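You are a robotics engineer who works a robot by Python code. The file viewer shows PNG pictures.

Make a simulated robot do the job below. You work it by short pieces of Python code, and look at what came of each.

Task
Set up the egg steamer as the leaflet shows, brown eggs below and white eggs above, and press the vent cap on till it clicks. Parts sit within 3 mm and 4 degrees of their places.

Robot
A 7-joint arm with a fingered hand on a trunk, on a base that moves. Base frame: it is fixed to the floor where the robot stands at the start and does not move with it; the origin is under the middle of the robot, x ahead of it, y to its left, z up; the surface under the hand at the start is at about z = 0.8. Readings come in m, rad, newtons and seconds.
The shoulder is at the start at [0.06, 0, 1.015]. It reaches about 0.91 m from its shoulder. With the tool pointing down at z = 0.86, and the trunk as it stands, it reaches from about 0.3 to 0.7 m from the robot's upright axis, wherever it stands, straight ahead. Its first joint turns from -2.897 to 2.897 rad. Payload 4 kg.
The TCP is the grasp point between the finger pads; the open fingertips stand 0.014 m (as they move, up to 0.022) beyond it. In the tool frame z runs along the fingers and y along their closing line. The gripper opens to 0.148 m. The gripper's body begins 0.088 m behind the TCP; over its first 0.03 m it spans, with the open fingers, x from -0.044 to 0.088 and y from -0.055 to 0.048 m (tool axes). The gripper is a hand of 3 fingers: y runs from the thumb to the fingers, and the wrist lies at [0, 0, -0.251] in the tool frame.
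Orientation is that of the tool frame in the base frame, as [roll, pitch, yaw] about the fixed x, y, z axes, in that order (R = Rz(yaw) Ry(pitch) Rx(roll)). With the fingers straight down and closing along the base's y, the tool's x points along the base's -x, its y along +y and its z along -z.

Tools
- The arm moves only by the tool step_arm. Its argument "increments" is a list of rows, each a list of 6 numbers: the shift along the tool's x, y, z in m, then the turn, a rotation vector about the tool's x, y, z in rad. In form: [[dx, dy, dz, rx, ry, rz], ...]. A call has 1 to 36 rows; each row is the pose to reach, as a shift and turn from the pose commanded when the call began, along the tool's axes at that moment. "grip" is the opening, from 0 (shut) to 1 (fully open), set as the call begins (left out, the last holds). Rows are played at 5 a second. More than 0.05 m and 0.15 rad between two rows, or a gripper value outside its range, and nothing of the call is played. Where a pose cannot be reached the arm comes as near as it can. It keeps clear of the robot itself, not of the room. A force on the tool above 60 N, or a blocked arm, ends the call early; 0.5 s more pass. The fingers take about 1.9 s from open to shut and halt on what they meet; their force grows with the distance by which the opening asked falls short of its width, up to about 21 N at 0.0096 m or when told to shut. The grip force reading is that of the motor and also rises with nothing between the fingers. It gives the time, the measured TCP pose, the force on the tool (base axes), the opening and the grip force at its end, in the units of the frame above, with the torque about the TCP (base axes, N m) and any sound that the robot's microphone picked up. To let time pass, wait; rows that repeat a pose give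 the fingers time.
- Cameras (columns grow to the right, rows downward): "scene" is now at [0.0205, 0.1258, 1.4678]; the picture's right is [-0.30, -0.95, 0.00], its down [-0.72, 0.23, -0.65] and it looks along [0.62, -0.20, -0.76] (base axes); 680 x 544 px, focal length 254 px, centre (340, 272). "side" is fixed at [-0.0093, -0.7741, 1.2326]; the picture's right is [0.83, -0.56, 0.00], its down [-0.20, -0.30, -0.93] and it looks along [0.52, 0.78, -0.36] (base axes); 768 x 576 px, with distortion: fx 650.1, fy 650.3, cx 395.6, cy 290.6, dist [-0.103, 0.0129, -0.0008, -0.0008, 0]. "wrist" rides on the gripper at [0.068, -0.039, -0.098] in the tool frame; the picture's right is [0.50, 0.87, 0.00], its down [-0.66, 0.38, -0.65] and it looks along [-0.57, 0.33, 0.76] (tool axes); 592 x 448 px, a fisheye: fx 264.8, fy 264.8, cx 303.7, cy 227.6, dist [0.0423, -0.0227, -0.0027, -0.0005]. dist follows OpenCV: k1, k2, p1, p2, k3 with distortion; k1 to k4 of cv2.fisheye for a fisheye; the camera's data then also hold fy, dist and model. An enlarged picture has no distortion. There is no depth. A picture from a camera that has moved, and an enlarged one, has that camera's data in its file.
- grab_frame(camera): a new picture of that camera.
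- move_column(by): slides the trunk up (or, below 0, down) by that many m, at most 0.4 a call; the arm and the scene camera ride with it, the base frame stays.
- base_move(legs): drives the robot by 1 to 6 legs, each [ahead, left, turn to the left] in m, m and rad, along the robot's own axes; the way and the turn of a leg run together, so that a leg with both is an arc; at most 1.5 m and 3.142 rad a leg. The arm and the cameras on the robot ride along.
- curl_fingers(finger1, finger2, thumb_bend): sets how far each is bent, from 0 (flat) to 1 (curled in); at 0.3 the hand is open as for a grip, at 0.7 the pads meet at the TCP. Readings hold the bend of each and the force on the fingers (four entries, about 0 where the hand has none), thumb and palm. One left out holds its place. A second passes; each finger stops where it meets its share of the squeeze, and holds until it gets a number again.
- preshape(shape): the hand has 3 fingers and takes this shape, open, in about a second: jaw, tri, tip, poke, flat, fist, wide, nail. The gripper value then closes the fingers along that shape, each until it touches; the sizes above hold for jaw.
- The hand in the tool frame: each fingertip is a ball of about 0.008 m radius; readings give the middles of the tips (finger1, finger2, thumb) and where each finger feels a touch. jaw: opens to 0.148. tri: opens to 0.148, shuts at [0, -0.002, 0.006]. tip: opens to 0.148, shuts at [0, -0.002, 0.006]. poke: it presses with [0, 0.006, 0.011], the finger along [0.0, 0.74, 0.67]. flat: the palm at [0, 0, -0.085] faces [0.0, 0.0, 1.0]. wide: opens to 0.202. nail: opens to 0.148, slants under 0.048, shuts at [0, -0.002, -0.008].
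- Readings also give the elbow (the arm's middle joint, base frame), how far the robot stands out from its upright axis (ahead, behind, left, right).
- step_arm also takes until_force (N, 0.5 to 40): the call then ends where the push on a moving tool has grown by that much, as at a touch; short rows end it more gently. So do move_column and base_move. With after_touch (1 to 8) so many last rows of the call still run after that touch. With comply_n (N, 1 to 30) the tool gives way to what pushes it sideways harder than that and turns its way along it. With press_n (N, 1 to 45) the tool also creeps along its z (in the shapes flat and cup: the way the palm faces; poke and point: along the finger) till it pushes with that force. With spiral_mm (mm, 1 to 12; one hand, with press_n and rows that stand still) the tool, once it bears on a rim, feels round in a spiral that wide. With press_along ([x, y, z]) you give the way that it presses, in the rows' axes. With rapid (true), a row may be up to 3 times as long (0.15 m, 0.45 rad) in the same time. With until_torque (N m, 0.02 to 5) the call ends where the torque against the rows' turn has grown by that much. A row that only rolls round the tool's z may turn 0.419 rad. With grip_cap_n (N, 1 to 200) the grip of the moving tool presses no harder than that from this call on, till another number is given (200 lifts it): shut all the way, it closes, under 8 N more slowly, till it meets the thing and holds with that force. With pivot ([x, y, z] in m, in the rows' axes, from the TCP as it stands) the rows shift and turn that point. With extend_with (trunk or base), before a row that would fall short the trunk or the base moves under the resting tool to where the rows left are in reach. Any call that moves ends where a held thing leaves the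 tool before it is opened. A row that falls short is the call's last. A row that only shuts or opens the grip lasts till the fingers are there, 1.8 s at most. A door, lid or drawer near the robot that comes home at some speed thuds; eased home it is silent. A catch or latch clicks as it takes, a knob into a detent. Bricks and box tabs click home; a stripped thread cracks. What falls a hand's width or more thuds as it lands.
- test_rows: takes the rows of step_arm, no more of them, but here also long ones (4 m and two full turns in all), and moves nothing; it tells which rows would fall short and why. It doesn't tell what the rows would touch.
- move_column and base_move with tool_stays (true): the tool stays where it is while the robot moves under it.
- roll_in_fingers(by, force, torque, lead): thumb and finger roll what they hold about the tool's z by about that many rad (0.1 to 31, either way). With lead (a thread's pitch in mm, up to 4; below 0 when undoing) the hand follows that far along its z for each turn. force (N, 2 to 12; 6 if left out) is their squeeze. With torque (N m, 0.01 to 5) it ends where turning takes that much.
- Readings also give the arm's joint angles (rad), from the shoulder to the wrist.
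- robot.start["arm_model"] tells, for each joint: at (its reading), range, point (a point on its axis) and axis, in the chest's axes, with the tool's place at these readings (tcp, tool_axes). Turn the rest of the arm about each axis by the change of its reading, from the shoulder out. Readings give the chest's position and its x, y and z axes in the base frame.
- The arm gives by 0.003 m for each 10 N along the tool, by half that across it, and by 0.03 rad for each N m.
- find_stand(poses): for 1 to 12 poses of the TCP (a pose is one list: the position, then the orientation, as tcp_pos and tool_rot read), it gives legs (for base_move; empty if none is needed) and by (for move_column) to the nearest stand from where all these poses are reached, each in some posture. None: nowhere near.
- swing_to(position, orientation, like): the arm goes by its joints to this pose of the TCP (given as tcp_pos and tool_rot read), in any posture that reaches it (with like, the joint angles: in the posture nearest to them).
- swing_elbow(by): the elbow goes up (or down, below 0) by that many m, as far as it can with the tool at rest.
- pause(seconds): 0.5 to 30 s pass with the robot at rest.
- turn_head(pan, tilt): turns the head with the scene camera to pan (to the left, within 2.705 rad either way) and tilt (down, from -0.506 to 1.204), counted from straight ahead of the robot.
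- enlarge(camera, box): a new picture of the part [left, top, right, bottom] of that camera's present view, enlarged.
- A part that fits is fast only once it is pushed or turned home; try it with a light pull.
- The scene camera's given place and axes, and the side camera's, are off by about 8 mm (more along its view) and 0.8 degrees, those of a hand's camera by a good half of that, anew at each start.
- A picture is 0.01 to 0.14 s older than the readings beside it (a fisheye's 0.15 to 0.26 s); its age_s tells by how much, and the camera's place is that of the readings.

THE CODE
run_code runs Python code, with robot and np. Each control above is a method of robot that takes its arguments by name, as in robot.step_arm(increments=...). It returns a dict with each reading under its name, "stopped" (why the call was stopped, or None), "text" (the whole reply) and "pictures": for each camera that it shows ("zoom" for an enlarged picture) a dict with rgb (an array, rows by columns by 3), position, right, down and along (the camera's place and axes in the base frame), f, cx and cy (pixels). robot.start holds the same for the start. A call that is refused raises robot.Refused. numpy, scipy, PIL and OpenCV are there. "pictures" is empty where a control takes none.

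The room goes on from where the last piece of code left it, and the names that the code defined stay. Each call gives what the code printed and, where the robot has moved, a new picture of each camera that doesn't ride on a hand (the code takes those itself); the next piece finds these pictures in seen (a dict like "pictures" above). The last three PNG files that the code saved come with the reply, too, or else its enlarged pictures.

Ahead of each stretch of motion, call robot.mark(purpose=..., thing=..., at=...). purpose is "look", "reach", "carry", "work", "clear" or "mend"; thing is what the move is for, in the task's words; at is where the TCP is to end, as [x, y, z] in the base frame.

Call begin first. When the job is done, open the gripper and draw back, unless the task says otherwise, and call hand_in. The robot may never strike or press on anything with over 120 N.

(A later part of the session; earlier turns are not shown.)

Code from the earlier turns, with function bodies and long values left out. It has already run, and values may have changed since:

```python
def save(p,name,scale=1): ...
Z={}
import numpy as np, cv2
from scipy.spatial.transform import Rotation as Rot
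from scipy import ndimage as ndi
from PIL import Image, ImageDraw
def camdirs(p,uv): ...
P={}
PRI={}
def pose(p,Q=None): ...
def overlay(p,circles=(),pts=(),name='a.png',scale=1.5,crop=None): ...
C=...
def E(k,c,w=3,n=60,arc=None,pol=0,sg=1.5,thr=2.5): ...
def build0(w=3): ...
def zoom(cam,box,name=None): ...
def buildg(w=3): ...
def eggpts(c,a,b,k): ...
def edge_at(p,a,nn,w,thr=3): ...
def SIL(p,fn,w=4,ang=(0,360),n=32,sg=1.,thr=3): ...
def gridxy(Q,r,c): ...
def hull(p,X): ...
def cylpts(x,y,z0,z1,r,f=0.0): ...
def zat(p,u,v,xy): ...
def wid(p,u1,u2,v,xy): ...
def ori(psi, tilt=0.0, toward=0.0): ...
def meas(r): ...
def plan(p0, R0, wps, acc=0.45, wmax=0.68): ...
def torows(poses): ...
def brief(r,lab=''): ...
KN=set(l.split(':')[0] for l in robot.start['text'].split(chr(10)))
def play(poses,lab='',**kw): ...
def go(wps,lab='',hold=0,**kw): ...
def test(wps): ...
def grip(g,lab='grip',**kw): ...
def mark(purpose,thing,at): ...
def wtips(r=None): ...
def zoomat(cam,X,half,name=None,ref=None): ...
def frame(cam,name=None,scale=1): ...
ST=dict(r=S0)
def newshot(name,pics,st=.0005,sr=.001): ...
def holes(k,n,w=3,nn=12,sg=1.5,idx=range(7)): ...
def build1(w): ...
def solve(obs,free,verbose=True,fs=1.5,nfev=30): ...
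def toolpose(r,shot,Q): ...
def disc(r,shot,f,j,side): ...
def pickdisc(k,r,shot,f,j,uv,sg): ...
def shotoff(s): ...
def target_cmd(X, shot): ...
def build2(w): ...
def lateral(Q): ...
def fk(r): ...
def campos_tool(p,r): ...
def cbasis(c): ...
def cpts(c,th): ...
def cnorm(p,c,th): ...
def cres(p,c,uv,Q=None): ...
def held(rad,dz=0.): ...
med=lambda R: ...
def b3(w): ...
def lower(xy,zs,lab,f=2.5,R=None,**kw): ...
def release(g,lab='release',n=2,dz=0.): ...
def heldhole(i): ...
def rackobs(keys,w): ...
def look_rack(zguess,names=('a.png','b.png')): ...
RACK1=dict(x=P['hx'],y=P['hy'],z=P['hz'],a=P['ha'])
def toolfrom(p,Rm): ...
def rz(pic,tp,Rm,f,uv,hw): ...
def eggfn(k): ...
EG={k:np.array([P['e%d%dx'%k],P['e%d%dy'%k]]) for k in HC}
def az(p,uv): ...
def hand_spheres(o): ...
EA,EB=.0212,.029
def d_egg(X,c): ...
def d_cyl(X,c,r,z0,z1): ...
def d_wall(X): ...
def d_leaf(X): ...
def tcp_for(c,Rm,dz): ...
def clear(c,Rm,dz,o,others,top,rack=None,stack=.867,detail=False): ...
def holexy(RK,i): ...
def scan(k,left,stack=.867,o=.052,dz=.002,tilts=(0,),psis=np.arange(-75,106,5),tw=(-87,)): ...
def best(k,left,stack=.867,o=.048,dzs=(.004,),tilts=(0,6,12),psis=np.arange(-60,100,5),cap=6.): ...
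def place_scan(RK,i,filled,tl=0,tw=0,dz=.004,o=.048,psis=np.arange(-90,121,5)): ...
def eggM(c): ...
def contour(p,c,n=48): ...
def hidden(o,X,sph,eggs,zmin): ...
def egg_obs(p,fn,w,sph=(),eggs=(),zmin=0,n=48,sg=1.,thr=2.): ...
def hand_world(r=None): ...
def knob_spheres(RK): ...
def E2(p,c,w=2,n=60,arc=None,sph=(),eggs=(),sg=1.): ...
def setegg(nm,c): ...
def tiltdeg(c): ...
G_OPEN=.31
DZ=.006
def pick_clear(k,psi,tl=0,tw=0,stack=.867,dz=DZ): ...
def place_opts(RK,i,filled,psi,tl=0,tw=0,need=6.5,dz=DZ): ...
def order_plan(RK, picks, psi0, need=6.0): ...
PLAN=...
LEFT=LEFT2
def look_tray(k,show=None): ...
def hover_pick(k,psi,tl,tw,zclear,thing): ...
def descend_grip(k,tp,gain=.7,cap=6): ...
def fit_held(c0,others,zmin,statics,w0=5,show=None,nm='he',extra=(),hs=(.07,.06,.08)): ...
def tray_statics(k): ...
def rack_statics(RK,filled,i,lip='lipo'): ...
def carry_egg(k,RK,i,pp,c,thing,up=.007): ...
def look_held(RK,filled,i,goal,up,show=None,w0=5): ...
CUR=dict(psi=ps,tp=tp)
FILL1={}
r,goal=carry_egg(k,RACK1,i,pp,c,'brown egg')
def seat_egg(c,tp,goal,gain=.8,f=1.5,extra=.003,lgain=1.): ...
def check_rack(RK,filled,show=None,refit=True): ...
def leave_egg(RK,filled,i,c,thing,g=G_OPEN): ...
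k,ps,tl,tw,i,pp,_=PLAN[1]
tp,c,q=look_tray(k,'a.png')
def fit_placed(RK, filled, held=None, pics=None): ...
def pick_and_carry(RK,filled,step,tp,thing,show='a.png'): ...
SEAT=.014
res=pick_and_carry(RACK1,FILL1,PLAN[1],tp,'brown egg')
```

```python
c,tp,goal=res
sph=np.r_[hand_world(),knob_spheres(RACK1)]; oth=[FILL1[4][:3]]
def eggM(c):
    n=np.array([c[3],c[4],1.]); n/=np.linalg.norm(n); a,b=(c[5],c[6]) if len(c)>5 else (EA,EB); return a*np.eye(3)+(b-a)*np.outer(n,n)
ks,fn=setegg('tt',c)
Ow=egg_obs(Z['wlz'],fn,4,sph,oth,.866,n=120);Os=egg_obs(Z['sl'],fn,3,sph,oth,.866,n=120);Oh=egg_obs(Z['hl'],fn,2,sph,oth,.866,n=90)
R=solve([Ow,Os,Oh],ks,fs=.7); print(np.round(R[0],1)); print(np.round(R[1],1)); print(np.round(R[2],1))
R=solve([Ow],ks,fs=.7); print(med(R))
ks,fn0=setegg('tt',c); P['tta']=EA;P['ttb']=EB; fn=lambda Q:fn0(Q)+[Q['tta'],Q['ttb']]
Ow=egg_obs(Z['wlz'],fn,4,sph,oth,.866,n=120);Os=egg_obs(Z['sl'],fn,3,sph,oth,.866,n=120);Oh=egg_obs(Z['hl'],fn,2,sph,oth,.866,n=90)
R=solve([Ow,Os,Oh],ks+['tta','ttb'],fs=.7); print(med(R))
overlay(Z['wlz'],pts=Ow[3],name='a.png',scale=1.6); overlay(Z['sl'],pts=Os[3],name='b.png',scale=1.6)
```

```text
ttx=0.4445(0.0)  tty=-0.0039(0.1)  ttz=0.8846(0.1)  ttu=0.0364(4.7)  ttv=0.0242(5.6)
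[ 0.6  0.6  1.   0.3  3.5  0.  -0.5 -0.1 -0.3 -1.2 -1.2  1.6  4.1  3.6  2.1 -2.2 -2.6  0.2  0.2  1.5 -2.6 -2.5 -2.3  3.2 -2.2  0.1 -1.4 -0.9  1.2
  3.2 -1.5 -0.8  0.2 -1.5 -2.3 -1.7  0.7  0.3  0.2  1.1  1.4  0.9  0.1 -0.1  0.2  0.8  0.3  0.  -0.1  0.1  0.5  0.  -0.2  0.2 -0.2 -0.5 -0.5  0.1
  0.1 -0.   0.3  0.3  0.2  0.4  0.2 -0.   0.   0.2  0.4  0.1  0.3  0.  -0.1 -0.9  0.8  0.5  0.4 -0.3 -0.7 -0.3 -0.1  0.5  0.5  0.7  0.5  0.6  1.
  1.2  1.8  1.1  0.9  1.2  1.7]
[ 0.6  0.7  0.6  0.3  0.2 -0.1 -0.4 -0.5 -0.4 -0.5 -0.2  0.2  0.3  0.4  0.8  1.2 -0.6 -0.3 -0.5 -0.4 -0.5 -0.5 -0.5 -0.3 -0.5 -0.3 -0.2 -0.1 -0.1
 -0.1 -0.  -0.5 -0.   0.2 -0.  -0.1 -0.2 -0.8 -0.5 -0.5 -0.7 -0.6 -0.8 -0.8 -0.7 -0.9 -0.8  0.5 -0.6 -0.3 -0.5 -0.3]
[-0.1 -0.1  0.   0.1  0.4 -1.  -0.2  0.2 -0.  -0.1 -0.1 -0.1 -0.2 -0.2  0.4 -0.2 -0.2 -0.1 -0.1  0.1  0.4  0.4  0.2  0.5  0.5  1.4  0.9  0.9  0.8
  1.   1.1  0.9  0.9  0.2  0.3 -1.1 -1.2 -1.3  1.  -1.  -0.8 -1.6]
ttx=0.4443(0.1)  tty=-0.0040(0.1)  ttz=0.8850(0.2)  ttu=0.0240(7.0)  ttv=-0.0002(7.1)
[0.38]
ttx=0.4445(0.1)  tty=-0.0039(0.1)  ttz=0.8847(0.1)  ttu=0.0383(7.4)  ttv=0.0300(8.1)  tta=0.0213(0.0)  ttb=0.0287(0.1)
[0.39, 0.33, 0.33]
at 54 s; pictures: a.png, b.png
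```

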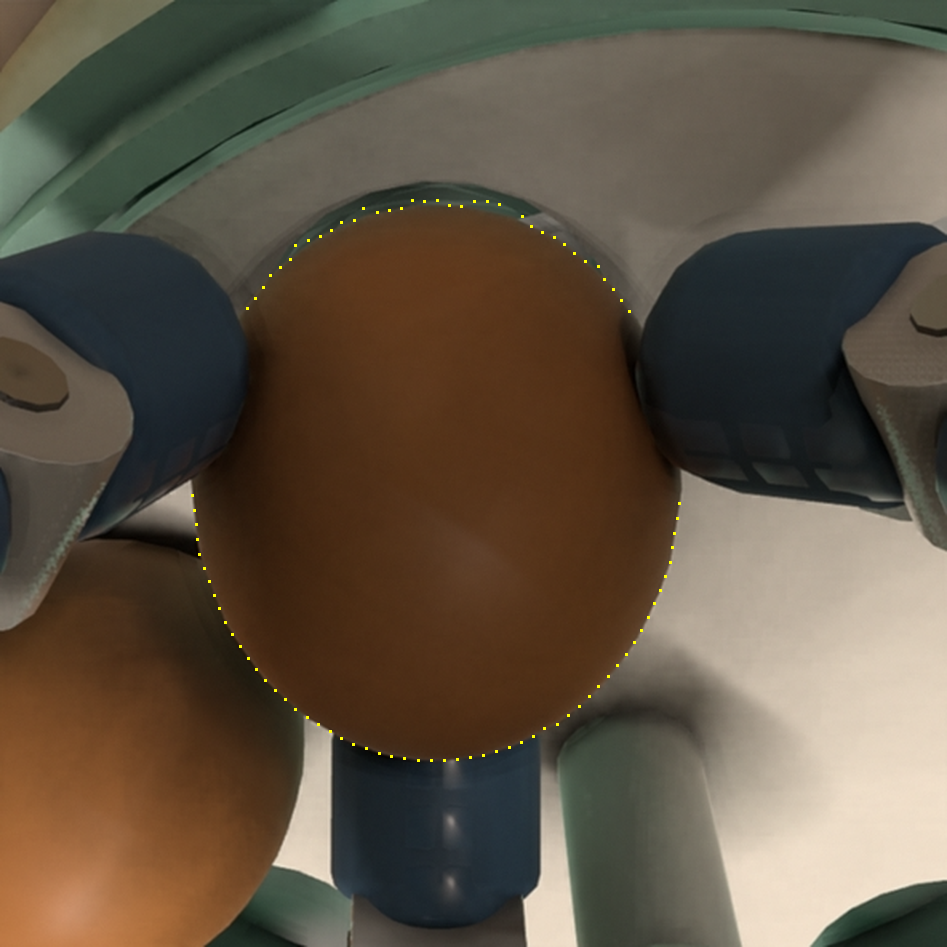

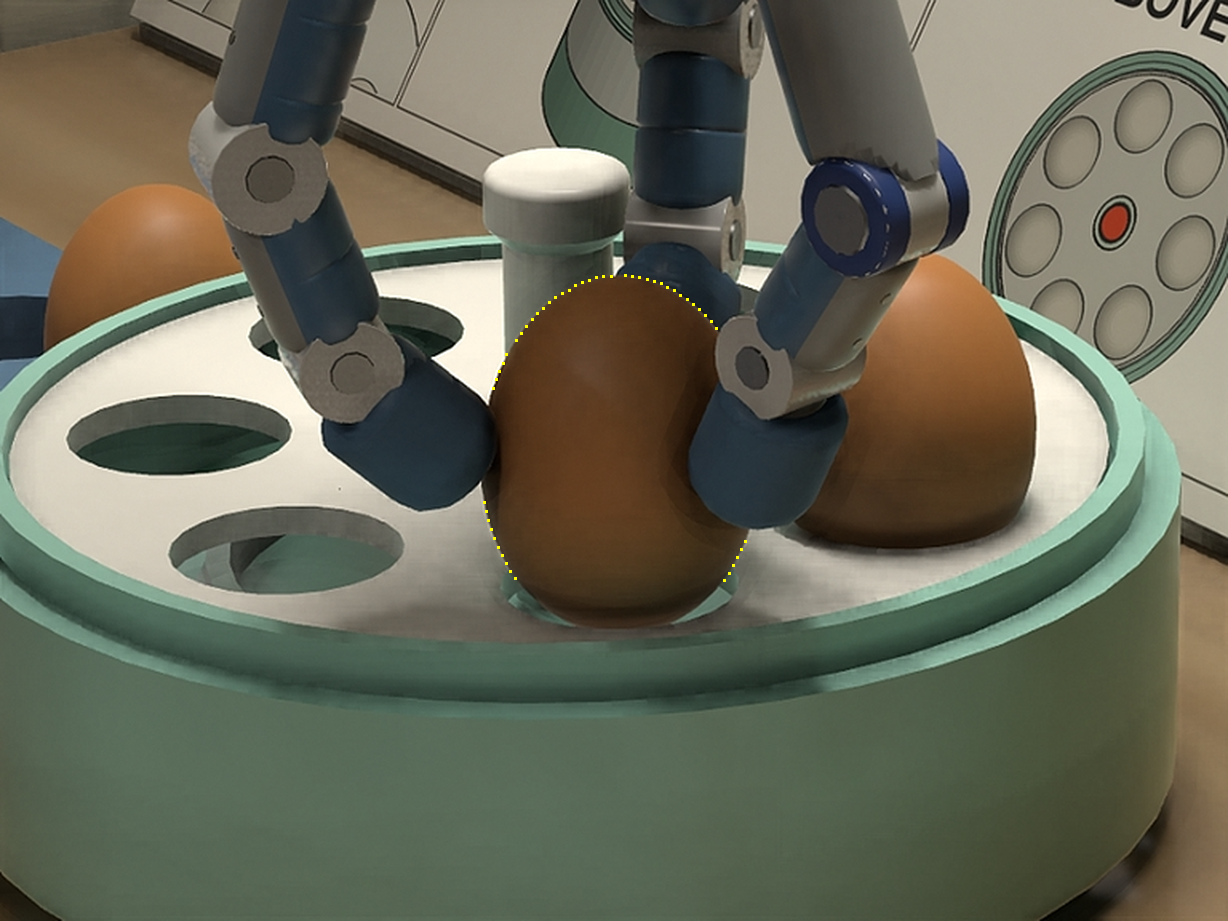

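```python
def edge_in(p,a,nn,w,thr=2.):
    if '_g' not in p: p['_g']=ndi.gaussian_filter(p['rgb'].astype(np.float32),(.8,.8,0))
    g=p['_g'];H,W=g.shape[:2]; s=np.arange(-w-1.5,w+1.51,.25); tt=np.stack([-nn[:,1],nn[:,0]],1); prof=0
    kk=(-3,-1.5,0,1.5,3) if p['f']>900 else (-1,0,1)
    for k in kk:
        xy=a[:,None,:]+s[None,:,None]*nn[:,None,:]+k*tt[:,None,:]-.5
        prof=prof+np.stack([ndi.map_coordinates(g[...,ch],[xy[...,1],xy[...,0]],order=1,mode='nearest') for ch in range(3)],-1)/len(kk)
    d=prof[:,4:]-prof[:,:-4]; lum=d.mean(-1); ch=d-lum[...,None]
    m=np.sqrt(lum**2+4*(ch**2).mean(-1)); ss=s[2:-2]; U=[];N=[]
    for i in range(len(a)):
        if not(5<a[i,0]<W-5 and 5<a[i,1]<H-5): continue
        x=m[i]; pk=[j for j in range(2,len(x)-2) if x[j]>=x[j-1] and x[j]>x[j+1] and x[j]>max(thr,.4*x.max())]
        if not pk: continue
        j=pk[0]; lo=max(0,j-4);hi=min(len(ss),j+5); ww=np.maximum(x[lo:hi]-.7*x[j],0)*(x[lo:hi]<=x[j])
        U.append(a[i]+nn[i]*(ww@ss[lo:hi])/ww.sum());N.append(nn[i])
    return np.array(U).reshape(-1,2),np.array(N).reshape(-1,2)
def egg_obs(p,fn,w,sph=(),eggs=(),zmin=0,n=48,sg=1.,thr=2.,bias=None):
    c=fn(P); X,a,nn=contour(p,c,n); o,_=pose(p); k=~hidden(o,X,sph,eggs,zmin)
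    U,N=(edge_in if w<=4.6 else edge_at)(p,a[k],nn[k],w,thr) if k.any() else (np.zeros((0,2)),None)
    sc=p['f']/np.linalg.norm(np.array(c[:3])-o)*.024; cd=camdirs(p,U) if len(U) else None
    def res(Q):
        c=fn(Q); o,A=pose(p,Q); Mi=np.linalg.inv(eggM(c)); d=cd@A@Mi; d/=np.linalg.norm(d,axis=1)[:,None]; q=Mi@(np.array(c[:3])-o)
        return (np.linalg.norm(np.cross(d,q),axis=1)-1)*sc-(Q[bias]*1000 if bias else 0)
    return ('f',p,res,U,sg)
BI=['bi0','bi1','bi2']
for b in BI: P[b]=0.; PRI[b]=(0,.0003)
ks,fn=setegg('tt',c)
for it in range(2):
    O_=[egg_obs(Z['wlz'],fn,4,sph,oth,.866,n=120,bias='bi0'),egg_obs(Z['sl'],fn,3,sph,oth,.866,n=120,bias='bi1'),egg_obs(Z['hl'],fn,2,sph,oth,.866,n=90,bias='bi2')]
    R=solve(O_,ks+BI,fs=.5)
print(np.round(R[0],1)); print(np.round(R[1],1)); print(np.round(R[2],1)); print(np.degrees([P['ttu'],P['ttv']]))
R=solve(O_[:1],ks,fs=.5); print(med(R),np.degrees([P['ttu'],P['ttv']]))
```

```text
ttx=0.4444(0.1)  tty=-0.0038(0.1)  ttz=0.8847(0.1)  ttu=0.0247(5.8)  ttv=0.0030(6.6)  bi0=0.0003(0.2)  bi1=-0.0003(0.2)  bi2=-0.0000(0.2)
ttx=0.4444(0.1)  tty=-0.0038(0.1)  ttz=0.8847(0.1)  ttu=0.0247(5.7)  ttv=0.0032(6.6)  bi0=0.0002(0.2)  bi1=-0.0003(0.2)  bi2=-0.0000(0.2)
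[ 0.4  1.2  0.8  0.6  0.5  0.2  0.3  0.5 -0.3 -0.4 -0.6 -0.1 -1.  -1.3 -1.2 -0.8 -1.2 -1.3 -1.2 -0.7 -1.1 -1.2 -0.8 -0.2 -0.8 -0.2  0.   0.4  0.
 -0.   0.2  0.3  0.5  0.1 -0.7 -0.5  0.5  0.1  0.   1.   1.   0.4 -0.1 -0.3 -0.   0.5  0.1 -0.1 -0.3 -0.   0.3 -0.1 -0.3 -0.3 -0.3 -0.4 -0.5  0.1
  0.2  0.1  0.5  0.5  0.4  0.6  0.4  0.2  0.2  0.4  0.5  0.3  0.3  0.1 -0.1 -0.3  0.6  0.3  0.  -0.2 -0.3 -0.4 -0.3  0.1  0.1  0.2  0.  -0.   0.4
  0.5  1.   0.5  0.2  0.3  0.9]
[ 0.8  0.9  0.8  0.6  0.5  0.3  0.1 -0.   0.  -0.1 -0.6  0.8  1.2  1.2  1.4  1.7  2.  -0.7 -0.3 -0.1 -0.2 -0.1 -0.2 -0.3 -0.3 -0.2 -0.2 -0.1 -0.1
  0.1  0.1  0.1  0.1 -0.1 -0.1  0.1  0.1 -0.  -0.2 -0.2 -0.3 -0.4 -0.5 -0.5 -0.6 -0.7 -0.8 -0.7 -0.8 -0.8 -0.7 -0.3 -0.6 -0.4 -0.5 -0.3]
[-0.4 -0.2 -0.2 -0.1  0.1 -0.8 -0.5 -0.4 -0.3 -0.4 -0.4 -0.3 -0.4 -0.5  0.3  0.1  0.3  0.4  0.4  0.6  0.7  0.7  0.7  0.9  1.1  1.1  0.9  0.9  1.
  1.   1.   0.8  0.1  0.1 -1.1 -1.  -1.1 -1.3 -1.1 -0.9 -1. ]
[1.4123 0.1856]
ttx=0.4444(0.1)  tty=-0.0039(0.1)  ttz=0.8849(0.2)  ttu=0.0190(7.1)  ttv=-0.0041(7.3)
[0.35] [ 1.0896 -0.2372]
at 54 s; pictures: none, as the robot has not moved
```

```python
P.update(EA=EA,EB=EB,k1=0.,k2=0.)
def egg_obs(p,fn,w,sph=(),eggs=(),zmin=0,n=48,sg=1.,thr=2.,bias=None):
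    c=fn(P); X,a,nn=contour(p,c,n); o,_=pose(p); k=~hidden(o,X,sph,eggs,zmin)
    sc=p['f']/np.linalg.norm(np.array(c[:3])-o)*.024
    s=(X[:,2]-c[2])/EB; a=a-nn*(sc*(P['k1']*s+P['k2']*s*s)*(1-s*s))[:,None]
    U,N=(edge_in if w<=4.6 else edge_at)(p,a[k],nn[k],w,thr) if k.any() else (np.zeros((0,2)),None)
    cd=camdirs(p,U) if len(U) else None
    def res(Q):
        c=list(fn(Q)[:5])+[Q['EA'],Q['EB']]; o,A=pose(p,Q); Mi=np.linalg.inv(eggM(c)); d=cd@A@Mi; d/=np.linalg.norm(d,axis=1)[:,None]; q=Mi@(o-np.array(c[:3]))
        x=q-d*(d@q)[:,None]; r=np.linalg.norm(x,axis=1); n_=np.array([c[3],c[4],1.]); s=(x@n_)/np.linalg.norm(n_)/r
        return (r-1+(Q['k1']*s+Q['k2']*s*s)*(1-s*s))*sc-(Q[bias]*1000 if bias else 0)
    return ('f',p,res,U,sg)
ks,fn=setegg('tt',c)
kk=[(0,4),(1,4),(1,2),(0,3)]; al={j:np.array([*EG[j],.836]) for j in EG}
tf=lambda j:(lambda Q:[Q['e%d%dx'%j],Q['e%d%dy'%j],Q['ez'],0,0])
P['bi3']=0.;PRI['bi3']=(0,.0003)
for it in range(3):
    O_=[egg_obs(Z['wlz'],fn,4,sph,oth,.866,n=120,bias='bi0'),egg_obs(Z['sl'],fn,3,sph,oth,.866,n=120,bias='bi1'),egg_obs(Z['hl'],fn,2,sph,oth,.866,n=90,bias='bi2')]
    for j in kk:
        ot=[v for m,v in al.items() if m!=j]
        O_+=[egg_obs(Z['s_e2'],tf(j),3,(),ot,.824,n=72,bias='bi3'),egg_obs(Z['h_e2'],tf(j),2,(),ot,.823,n=48),egg_obs(Z['w_eggs'],tf(j),2,(),ot,.823,n=48)]
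    R=solve(O_,ks+BI+['bi3','EA','EB','k1','k2','ez']+[s%j for j in kk for s in('e%d%dx','e%d%dy')],it==2,fs=.5)
print(med(R)); print(np.round(R[0],1)); print(np.round(R[1],1)); print(np.round(R[2],1)); print(np.round(R[3],1)); print(np.degrees([P['ttu'],P['ttv']]))
```

```text
ttx=0.4445(0.1)  tty=-0.0037(0.1)  ttz=0.8855(0.4)  ttu=0.0352(8.3)  ttv=0.0135(9.2)  bi0=0.0003(0.2)  bi1=-0.0003(0.2)  bi2=0.0000(0.2)  bi3=0.0001(0.2)  EA=0.0213(0.0)  EB=0.0282(0.5)  k1=0.0415(18.9)  k2=0.0036(20.2)  ez=0.8368(0.4)  e04x=0.3485(0.1)  e04y=0.1950(0.1)  e14x=0.4083(0.1)  e14y=0.1985(0.1)  e12x=0.4015(0.1)  e12y=0.3142(0.1)  e03x=0.3451(0.1)  e03y=0.2528(0.1)
[0.25, 0.23, 0.71, 0.12, 0.08, 0.15, 0.13, 0.18, 0.13, 0.16, 0.13, 0.14, 0.1, 0.08, 0.12]
[-0.6  0.3  0.4  0.2  0.2 -0.2 -0.   0.5 -0.2 -0.2 -0.2  0.3 -0.4 -0.8 -0.6 -0.2 -0.5 -0.6 -0.4 -0.  -0.5 -0.5 -0.2  0.3 -0.4  0.3  0.3  0.4 -0.
 -0.1  0.2 -0.  -0.1 -0.2 -1.6 -0.  -0.1 -0.5  1.   1.   0.3 -0.   0.   0.5  0.8  0.4  0.2  0.1  0.5  0.5  0.1 -0.  -0.4 -0.1 -0.4 -0.4  0.   0.1
 -0.   0.3  0.2  0.1  0.2  0.1 -0.1 -0.1  0.   0.2  0.1  0.2  0.1 -0.2 -0.4  0.5  0.6  0.3  0.1 -0.  -0.1 -0.   0.3  0.4  0.5  0.4  0.2  0.4  0.5
  0.9  0.7  0.1  0.   0.3]
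[ 0.1  0.1  0.3  0.2  0.1  0.2  0.1  0.2  0.4  0.8  0.6  1.6  1.8  1.8  1.5  1.5  1.7 -2.   0.1 -0.  -0.1 -0.1 -0.3 -0.4 -0.3 -0.3 -0.4 -0.4 -0.3
 -0.2 -0.2 -0.2 -0.2  3.6 -0.2 -0.1 -0.1 -0.2 -0.3 -0.2 -0.2 -0.2 -0.2 -0.2 -0.3 -0.3 -0.3 -0.3 -0.4 -0.2  0.2  0.1 -0.1 -0.1 -0.3]
[-1.  -0.8 -0.8 -0.7 -0.6 -0.6 -1.1 -0.7 -0.6 -0.6 -0.5 -0.5 -0.4 -0.2  0.5  0.5  0.3  0.4  0.5  0.6  0.5  0.5  0.6  0.8  1.   0.9  0.7  0.8  1.
  1.   1.   0.4  0.6 -1.2 -1.3 -1.3 -1.5 -1.6 -1.5 -1.7]
[ 0.3  0.1  0.1 -0.1  0.4  0.5  0.5  0.4  0.5  0.4  0.3  0.2  0.  -0.1 -0.2 -0.1 -0.1  0.1  0.   0.   0.  -0.2 -0.1  0.1  0.1  0.1  0.1  0.2  0.1
  0.1  0.2  0.2  0.  -0.  -0.  -0.1 -0.2 -0.2 -0.  -0.2 -0.2 -0.4 -0.3 -0.1 -0.1  0.2  0.1]
[2.0144 0.772 ]
at 54 s; pictures: none, as the robot has not moved
```

```python
shh=newshot('hl',[Z['hl']],st=.0004,sr=.0005); P['k2']=0.
for it in range(3):
    O_=[egg_obs(Z['wlz'],fn,4,sph,oth,.866,n=120,bias='bi0'),egg_obs(Z['sl'],fn,3,sph,oth,.866,n=120,bias='bi1'),egg_obs(Z['hl'],fn,2,sph,oth,.866,n=90,bias='bi2')]
    for j in kk:
        ot=[v for m,v in al.items() if m!=j]
        O_+=[egg_obs(Z['s_e2'],tf(j),3,(),ot,.824,n=72,bias='bi3'),egg_obs(Z['h_e2'],tf(j),2,(),ot,.823,n=48),egg_obs(Z['w_eggs'],tf(j),2,(),ot,.823,n=48)]
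    R=solve(O_,ks+BI+shh+['bi3','EA','EB','k1','ez']+[s%j for j in kk for s in('e%d%dx','e%d%dy')],it==2,fs=.5)
    EA,EB=P['EA'],P['EB']
print(med(R)); print(np.round(R[1],1)); print(np.degrees([P['ttu'],P['ttv']]))
```

```text
ttx=0.4447(0.1)  tty=-0.0036(0.1)  ttz=0.8852(0.2)  ttu=0.0252(7.2)  ttv=0.0077(8.3)  bi0=0.0004(0.2)  bi1=-0.0001(0.2)  bi2=-0.0001(0.2)  hl_0=0.0001(0.3)  hl_1=0.0003(0.3)  hl_2=-0.0000(0.4)  hl_3=0.0003(0.4)  hl_4=-0.0001(0.4)  hl_5=0.0002(0.5)  bi3=-0.0000(0.1)  EA=0.0213(0.0)  EB=0.0284(0.2)  k1=0.0411(8.3)  ez=0.8367(0.2)  e04x=0.3485(0.1)  e04y=0.1950(0.1)  e14x=0.4083(0.1)  e14y=0.1985(0.1)  e12x=0.4015(0.1)  e12y=0.3142(0.1)  e03x=0.3451(0.1)  e03y=0.2528(0.1)
[0.24, 0.1, 0.14, 0.13, 0.11, 0.13, 0.12, 0.16, 0.15, 0.11, 0.11, 0.13, 0.07, 0.1, 0.11]
[ 0.1  0.1  0.1  0.  -0.1 -0.1 -0.2 -0.2 -0.1  0.1  0.1  0.4  0.6  0.5  0.4  0.4  0.7 -0.5 -0.   0.1 -0.   0.  -0.  -0.1 -0.2 -0.1 -0.2 -0.2 -0.2
 -0.1 -0.1 -0.1 -0.1 -0.2 -0.2 -0.   0.1  0.  -0.1 -0.1 -0.  -0.1 -0.1 -0.1 -0.1 -0.3 -0.2 -0.1 -0.2 -0.2 -0.1  0.5  0.1  0.1 -0.  -0.1]
[1.4438 0.4403]
at 54 s; pictures: none, as the robot has not moved
```

```python
EZ=P['ez']; SEAT=.014
src6='''
def ec(j): return np.array([*EG[j],EZ])
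def tray_statics(k,skip=True):
    near=[j for j in LEFT if (j!=k or not skip) and np.linalg.norm(EG[j]-EG[k])<.14]
    return lambda w,w_,sph,al:[egg_obs(w,lambda Q,j=j:[*ec(j),0,0],w_,sph,[ec(i) for i in LEFT if i!=j],.823,n=36,sg=.7) for j in near]+[E2(w,lambda Q,j=j:(*EG[j],.8212,P['rh']),w_,24,sph=sph,eggs=[ec(i) for i in LEFT],sg=1.) for j in EG if j not in LEFT and np.linalg.norm(EG[j]-EG[k])<.1]
def fit_held(c0,others,zmin,statics,w0=5,show=None,extra=(),st=.002):
    r=ST['r']; sph=hand_world(r)
    if len(extra): sph=np.r_[sph,extra]
    w=frame('wrist'); wz=zoomat('wrist',c0,.04,ref=w); s=zoomat('side',c0,.06); h=zoomat('scene',c0,.08); Z.update(wl=w,wlz=wz,sl=s,hl=h)
    sh=newshot('wl',[w,wz],st=st); shh=newshot('hl',[h],st=.0005,sr=.0005); ks,fn=setegg('he',c0); al=list(others)+[c0]
    for b in BI: P[b]=0.
    for w_ in(3.5,2): R=solve(statics(w,w_,sph,al),sh,False,fs=.7,nfev=10)
    for it,w_ in enumerate((w0,3,1.5,1.5)):
        O=[egg_obs(wz,fn,w_*3,sph,others,zmin,n=96,bias='bi0'),egg_obs(s,fn,w_*2,sph,others,zmin,n=96,bias='bi1'),egg_obs(h,fn,max(w_,2),sph,others,zmin,n=60,bias='bi2',sg=1.5)]
        R=solve(O+(statics(w,1.5,sph,al) if it>1 else []),ks+(sh+shh+BI if it>1 else []),False,fs=.5,nfev=10)
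    c=np.array(fn(P)); tp=toolfrom(w,meas(r)[1])
    print('  egg',c[:3],'lean',np.round(np.degrees(c[3:]),1),'n',[len(x) for x in R[:3]],med(R[:3]),'static',np.round(np.median(med(R[3:])),2),'hand',tp,'cmd',ST['p'],'egg-hand mm',np.round((c[:3]-tp)*1000,1))
    Z['q']=(med(R[:1])+[9])[0]
    if show:
        ims=[overlay(p,pts=contour(p,c,36)[1],name=None,scale=500/p['rgb'].shape[0]) for p in(wz,s,h)]
        ims[1]=ims[1].crop((83,0,583,500)); ims[2]=ims[2].crop((62,0,562,500))
        im=Image.new('RGB',(1500,500)); [im.paste(m,(500*j,0)) for j,m in enumerate(ims)]; im.save(show)
    return c,tp
def look_tray(k,show=None):
    return fit_held(ec(k),[ec(j) for j in LEFT if j!=k],.823,tray_statics(k,False),w0=3,show=show,st=.003)
def brief(r,lab=''):
    ex=[l for l in r['text'].split(chr(10)) if l.split(':')[0] not in KN and not l.startswith(('joints allow','touch','mean force','stopped in'))]
    print(lab,'t=%.1f'%r['t'],'fk',fk(r),'F',r.get('mean force',r['wrist_force']),'open',r['opening'],'gf',r['grasp_force'],'ff',[r['finger forces'][j] for j in(0,1,4)],'stop',(r['stopped'] or '')[:60],ex or '')
def pick_and_carry(RK,filled,step,tp,thing,show='a.png'):
    k,ps,tl,tw,i,pp,_=step
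    r=descend_grip(k,tp)
    if r is None or r['opening']<.033 or min(r['finger forces'][j] for j in(0,1,4))<1: print('GRIP?'); return None
    c,tp=fit_held(ec(k),[ec(j) for j in LEFT if j!=k],.823,tray_statics(k),w0=3)
    CUR.update(psi=ps,tp=tp); c[2]-=.0009
    r,goal=carry_egg(k,RK,i,pp,c,thing)
    if r['stopped'] or r['opening']<.033: print('LOST?'); return None
    c,tp=look_held(RK,filled,i,goal,.007,show); print('  to go mm',np.round((goal-c[:3])*1000,2))
    return c,tp,goal
def seat_and_leave(RK,filled,step,res,thing,show='b.png'):
    c,tp,goal=res; i=step[4]
    seat_egg(c,tp,goal,lgain=.85)
    c,tp=look_held(RK,filled,i,goal,0.,show,w0=3); d=(goal-c[:3])*1000; print('  to go mm',np.round(d,2))
    if tiltdeg(c)>2.5 or np.hypot(*d[:2])>1.3 or d[2]<-2: print('NOT RELEASED'); return False
    leave_egg(RK,filled,i,c,thing); return True
'''
open('egg3.py','w').write(src6); exec(src6)
c=np.array(fn(P)); tp=res[1]
ok=seat_and_leave(RACK1,FILL1,PLAN[1],(c,tp,goal),'brown egg')
if ok:
    fit_placed(RACK1,FILL1) if False else None
    k,ps,tl,tw,i,pp,_=PLAN[2]
    r=hover_pick(k,ps,tl,tw,.930,'brown egg')
    c,tp=look_tray(k,'a.png')
```

```text
seat t=55.7 fk [ 0.4446 -0.003   0.8896] F [-0.1, -0.2, -1.0] open 0.0395 gf 4.6 ff [3.0, 3.4, 3.3] stop stopped in row 6: the force on the tool changed by as much a 
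[ 0.4446 -0.003   0.8896] expected z 0.8897475419456181
  egg [ 0.4444 -0.0031  0.8782] lean [-0.7 -1. ] n [57, 36, 22] [0.18, 0.15, 0.09] static 0.28 hand [ 0.4435 -0.0026  0.8896] cmd [ 0.4437 -0.0024  0.8891] egg-hand mm [  0.9  -0.5 -11.4]
  to go mm [ 0.01 -0.16 -0.32]
release t=56.7 fk [ 0.4448 -0.003   0.8903] F [-0.06, 0.13, -0.04] open 0.0446 gf 0.0 ff [0.1, 0.0, 0.0] stop  
hover (0, 2) t=60.0 fk [0.3412 0.3097 0.8878] F [0.48, 0.03, -0.02] open 0.0447 gf 0.1 ff [0.0, 0.0, 0.1] stop  
  egg [0.3417 0.3106 0.8367] lean [ 0.2 -0.2] n [96, 50, 33] [0.21, 0.11, 0.11] static 0.18 hand [0.3412 0.309  0.8879] cmd [0.3416 0.3105 0.888 ] egg-hand mm [  0.5   1.6 -51.2]
at 60 s; pictures: scene, side, b.png, a.png
```

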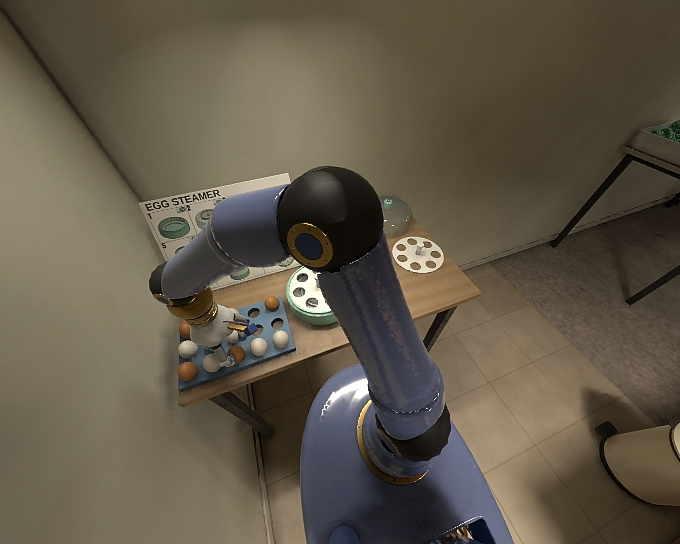

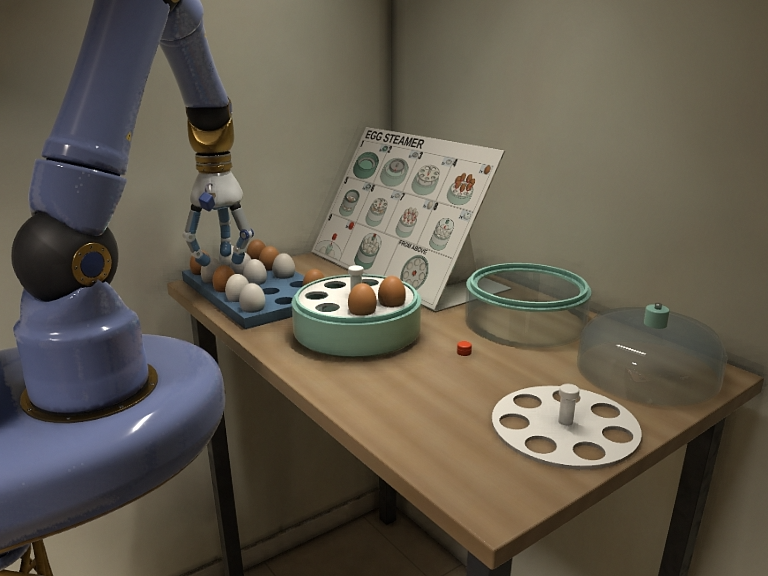

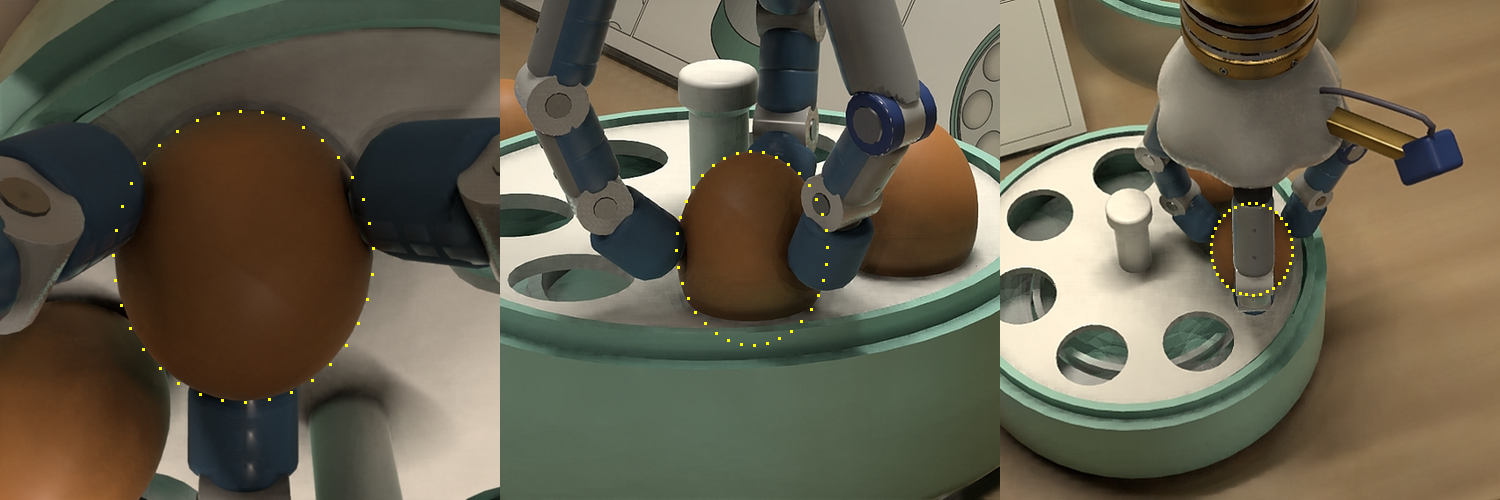

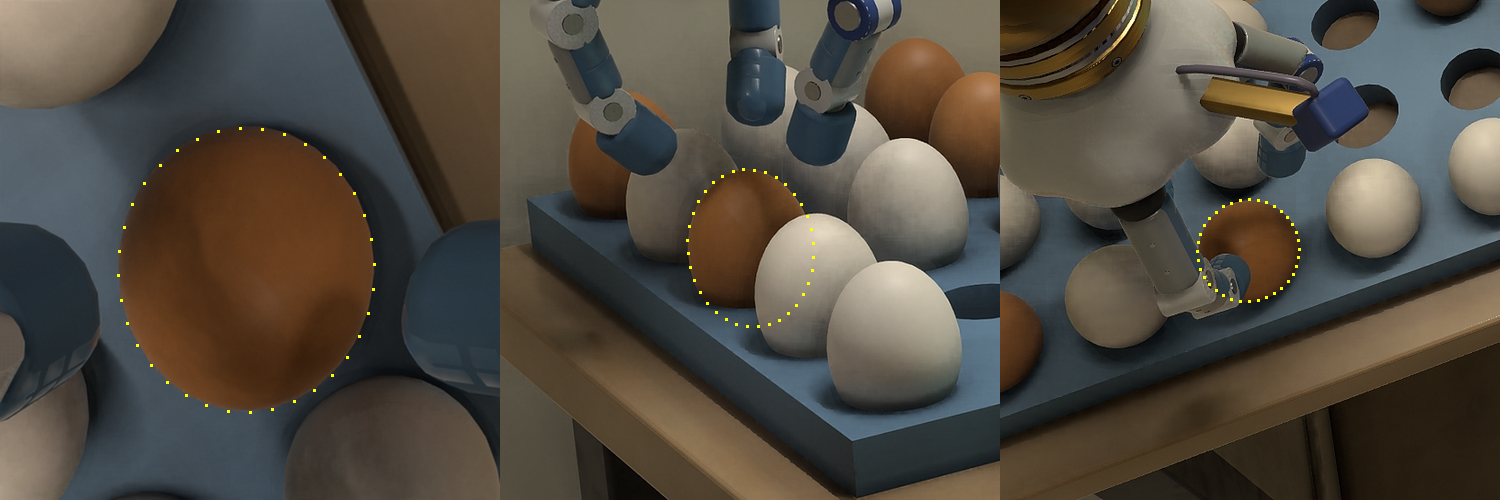

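```python
print(np.hypot(*np.array(ST['r']['fingertips'])[:,:2].T))
_seat0=seat_egg
def seat_egg(c,tp,goal,**kw):
    c=np.array(c); e=(ST['R']@np.array([np.cos(np.radians(150)),np.sin(np.radians(150)),0]))[:2]
    c[3:5]-=.016*e; return _seat0(c,tp,goal,**kw)
res=pick_and_carry(RACK1,FILL1,PLAN[2],tp,'brown egg')
fit_placed(RACK1,FILL1,res[0])
```

```text
[0.0304 0.0309 0.0301]
down t=61.3 fk [0.3417 0.312  0.8497] F [0.2, 0.1, 0.2] open 0.0447 gf 0.1 ff [0.0, 0.1, 0.1] stop  
grip t=62.2 fk [0.3417 0.3123 0.8489] F [0.1, -0.05, 0.09] open 0.0376 gf 5.8 ff [5.3, 5.0, 5.2] stop  
[[0.0215, 0.0131, 0.0062], [-0.0231, 0.0134, 0.0058], [0.0003, -0.0274, 0.0054]] [0.3417 0.3123 0.8489]
  egg [0.3416 0.3107 0.8367] lean [0.2 0.7] n [63, 36, 20] [0.16, 0.14, 0.19] static 0.18 hand [0.3411 0.3118 0.8491] cmd [0.3419 0.3116 0.848 ] egg-hand mm [  0.6  -1.1 -12.4]
carry t=65.9 fk [0.4075 0.0379 0.9003] F [0.58, 0.29, -0.89] open 0.037 gf 6.2 ff [4.7, 4.4, 5.5] stop  
  egg [0.4074 0.0373 0.8877] lean [0.7 0.5] n [71, 50, 45] [0.25, 0.19, 0.1] static 0.21 hand [0.4057 0.0372 0.8999] cmd [0.407  0.0374 0.8982] egg-hand mm [  1.7   0.1 -12.2]
  to go mm [ 0.32 -0.14 -9.86]
  hole 4 off mm [-0.1 -0.2  0.3] lean [-1.1 -1.5] [45, 0, 59] [0.16, 0.24]
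  hole 3 off mm [-0.  -0.1  0.5] lean [-0.2 -2.5] [45, 5, 72] [0.46, 0.22, 0.13]
at 66 s; pictures: scene, side, a.png
```

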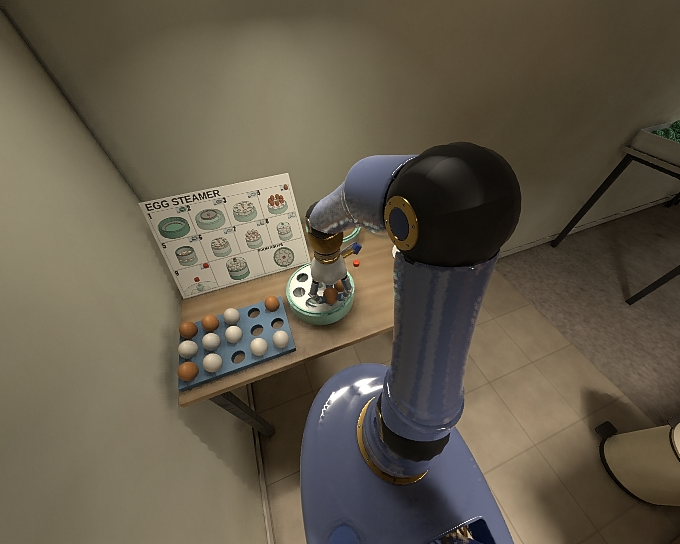

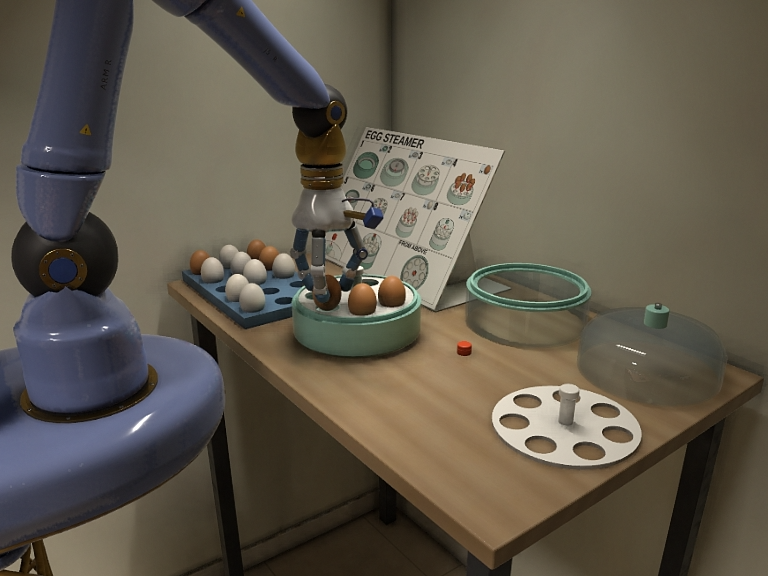

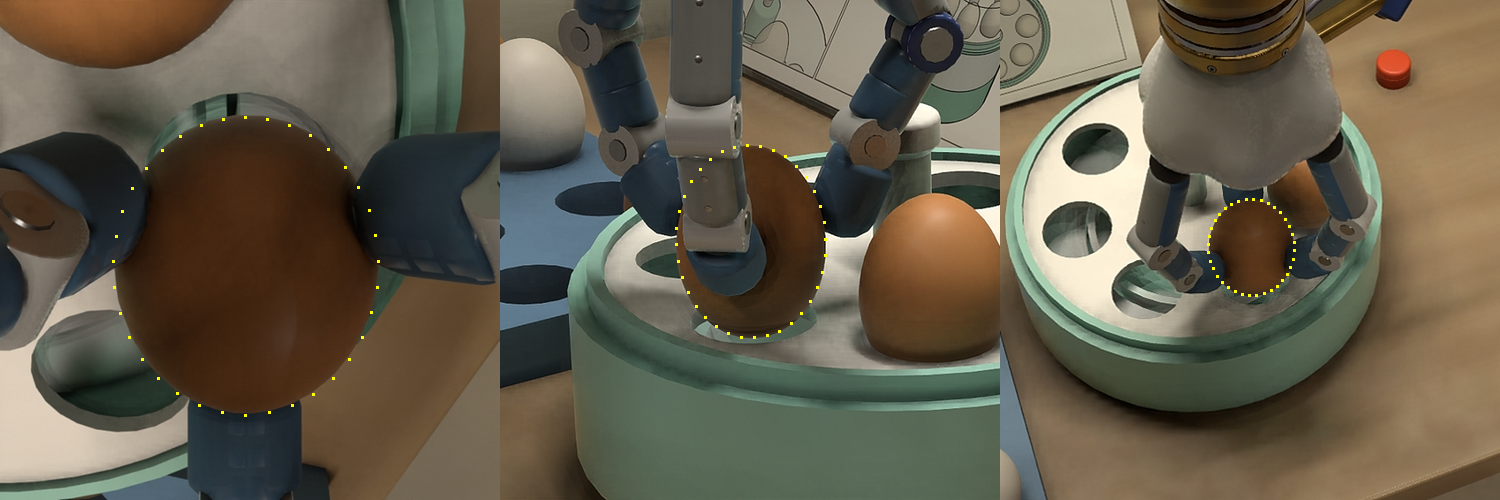

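```python
ERR0=np.array([-.0004,0.])
def seat_egg(c,tp,goal,f=1.5,extra=.003,lgain=.85):
    c=np.array(c); e=(ST['R']@np.array([np.cos(np.radians(150)),np.sin(np.radians(150)),0]))[:2]; c[3:5]-=.014*e
    n=np.array([c[3],c[4],1.]); n/=np.linalg.norm(n); rv=np.cross(n,[0,0,1.])*lgain
    if tiltdeg(c)<.6: rv*=0
    Rc=Rot.from_rotvec(rv).as_matrix(); off=c[:3]-tp; err=(tp-ST['p'])[:2]
    t=goal-Rc@off; t[:2]-=ERR0+.35*(err-ERR0); Rm=Rc@ST['R']; h=ST['p'][2]-t[2]
    r=play([(t+[0,0,z],Rm) for z in [h*.7,h*.4,h*.18,0,-extra/2,-extra]],'seat',until_force=f)
    if r['stopped']: ST['p']=np.array([t[0],t[1],fk(r)[2]-.0005])
    return r
def descend_grip(k,tp,cap=6):
    Rm=ST['R']; t=tcp_for([*EG[k],.836],Rm,DZ); E0=np.array([-.0007,0]); t[:2]-=E0+.25*((tp-ST['p'])[:2]-E0)
    r=go([(t,Rm,.07,0)],'down')
    if r['stopped'] or max(r['finger forces'])>.6: print('CONTACT'); return None
    return play([(t,Rm)],'grip',grip=0.,grip_cap_n=cap)
ok=seat_and_leave(RACK1,FILL1,PLAN[2],res,'brown egg')
if ok:
    k,ps,tl,tw,i,pp,_=PLAN[3]; print(PLAN[3],pick_clear(k,ps,tl,tw))
    r=hover_pick(k,ps,tl,tw,.930,'brown egg')
    c,tp=look_tray(k,'a.png'); save(Z['wl'],'c.png',1.5); print(r['joint angles'],r['elbow'],r['stands out'])
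```

```text
seat t=67.6 fk [0.4076 0.0378 0.8907] F [-0.7, 0.0, -0.6] open 0.0376 gf 6.0 ff [5.7, 4.9, 6.0] stop stopped in row 6: the force on the tool changed by as much a 
  egg [0.4077 0.0371 0.8787] lean [-0.4  1.5] n [59, 35, 30] [0.25, 0.15, 0.15] static 0.18 hand [0.4062 0.0373 0.891 ] cmd [0.4065 0.0372 0.8902] egg-hand mm [  1.5  -0.2 -12.3]
  to go mm [ 0.07  0.02 -0.82]
release t=68.8 fk [0.4076 0.0378 0.8907] F [-0.08, 0.19, -0.04] open 0.0443 gf 0.0 ff [0.0, 0.1, 0.1] stop  
((0, 0), 42, 15, -90, 5, 40, 5.5) {'eggs': np.float64(5.5), 'wall': np.float64(4.6), 'leaf': np.float64(219.6), 'top': np.float64(8.6), 'steamer': np.float64(194.3)}
hover (0, 0) t=72.3 fk [0.3354 0.4251 0.8941] F [-0.13, -0.05, -0.49] open 0.0446 gf 0.1 ff [0.1, 0.0, 0.1] stop  
  egg [0.3347 0.4262 0.8366] lean [0.2 0.2] n [79, 48, 28] [0.21, 0.1, 0.08] static 0.18 hand [0.3353 0.4246 0.8945] cmd [0.3348 0.4246 0.8938] egg-hand mm [ -0.5   1.6 -57.9]
[-0.541, 0.478, 0.483, 1.792, -0.098, 0.707, -1.283] [0.2093, 0.1071, 1.2982] [0.39, 0.285, 0.482, 0.261]
at 72 s; pictures: scene, side, b.png, a.png, c.png
```

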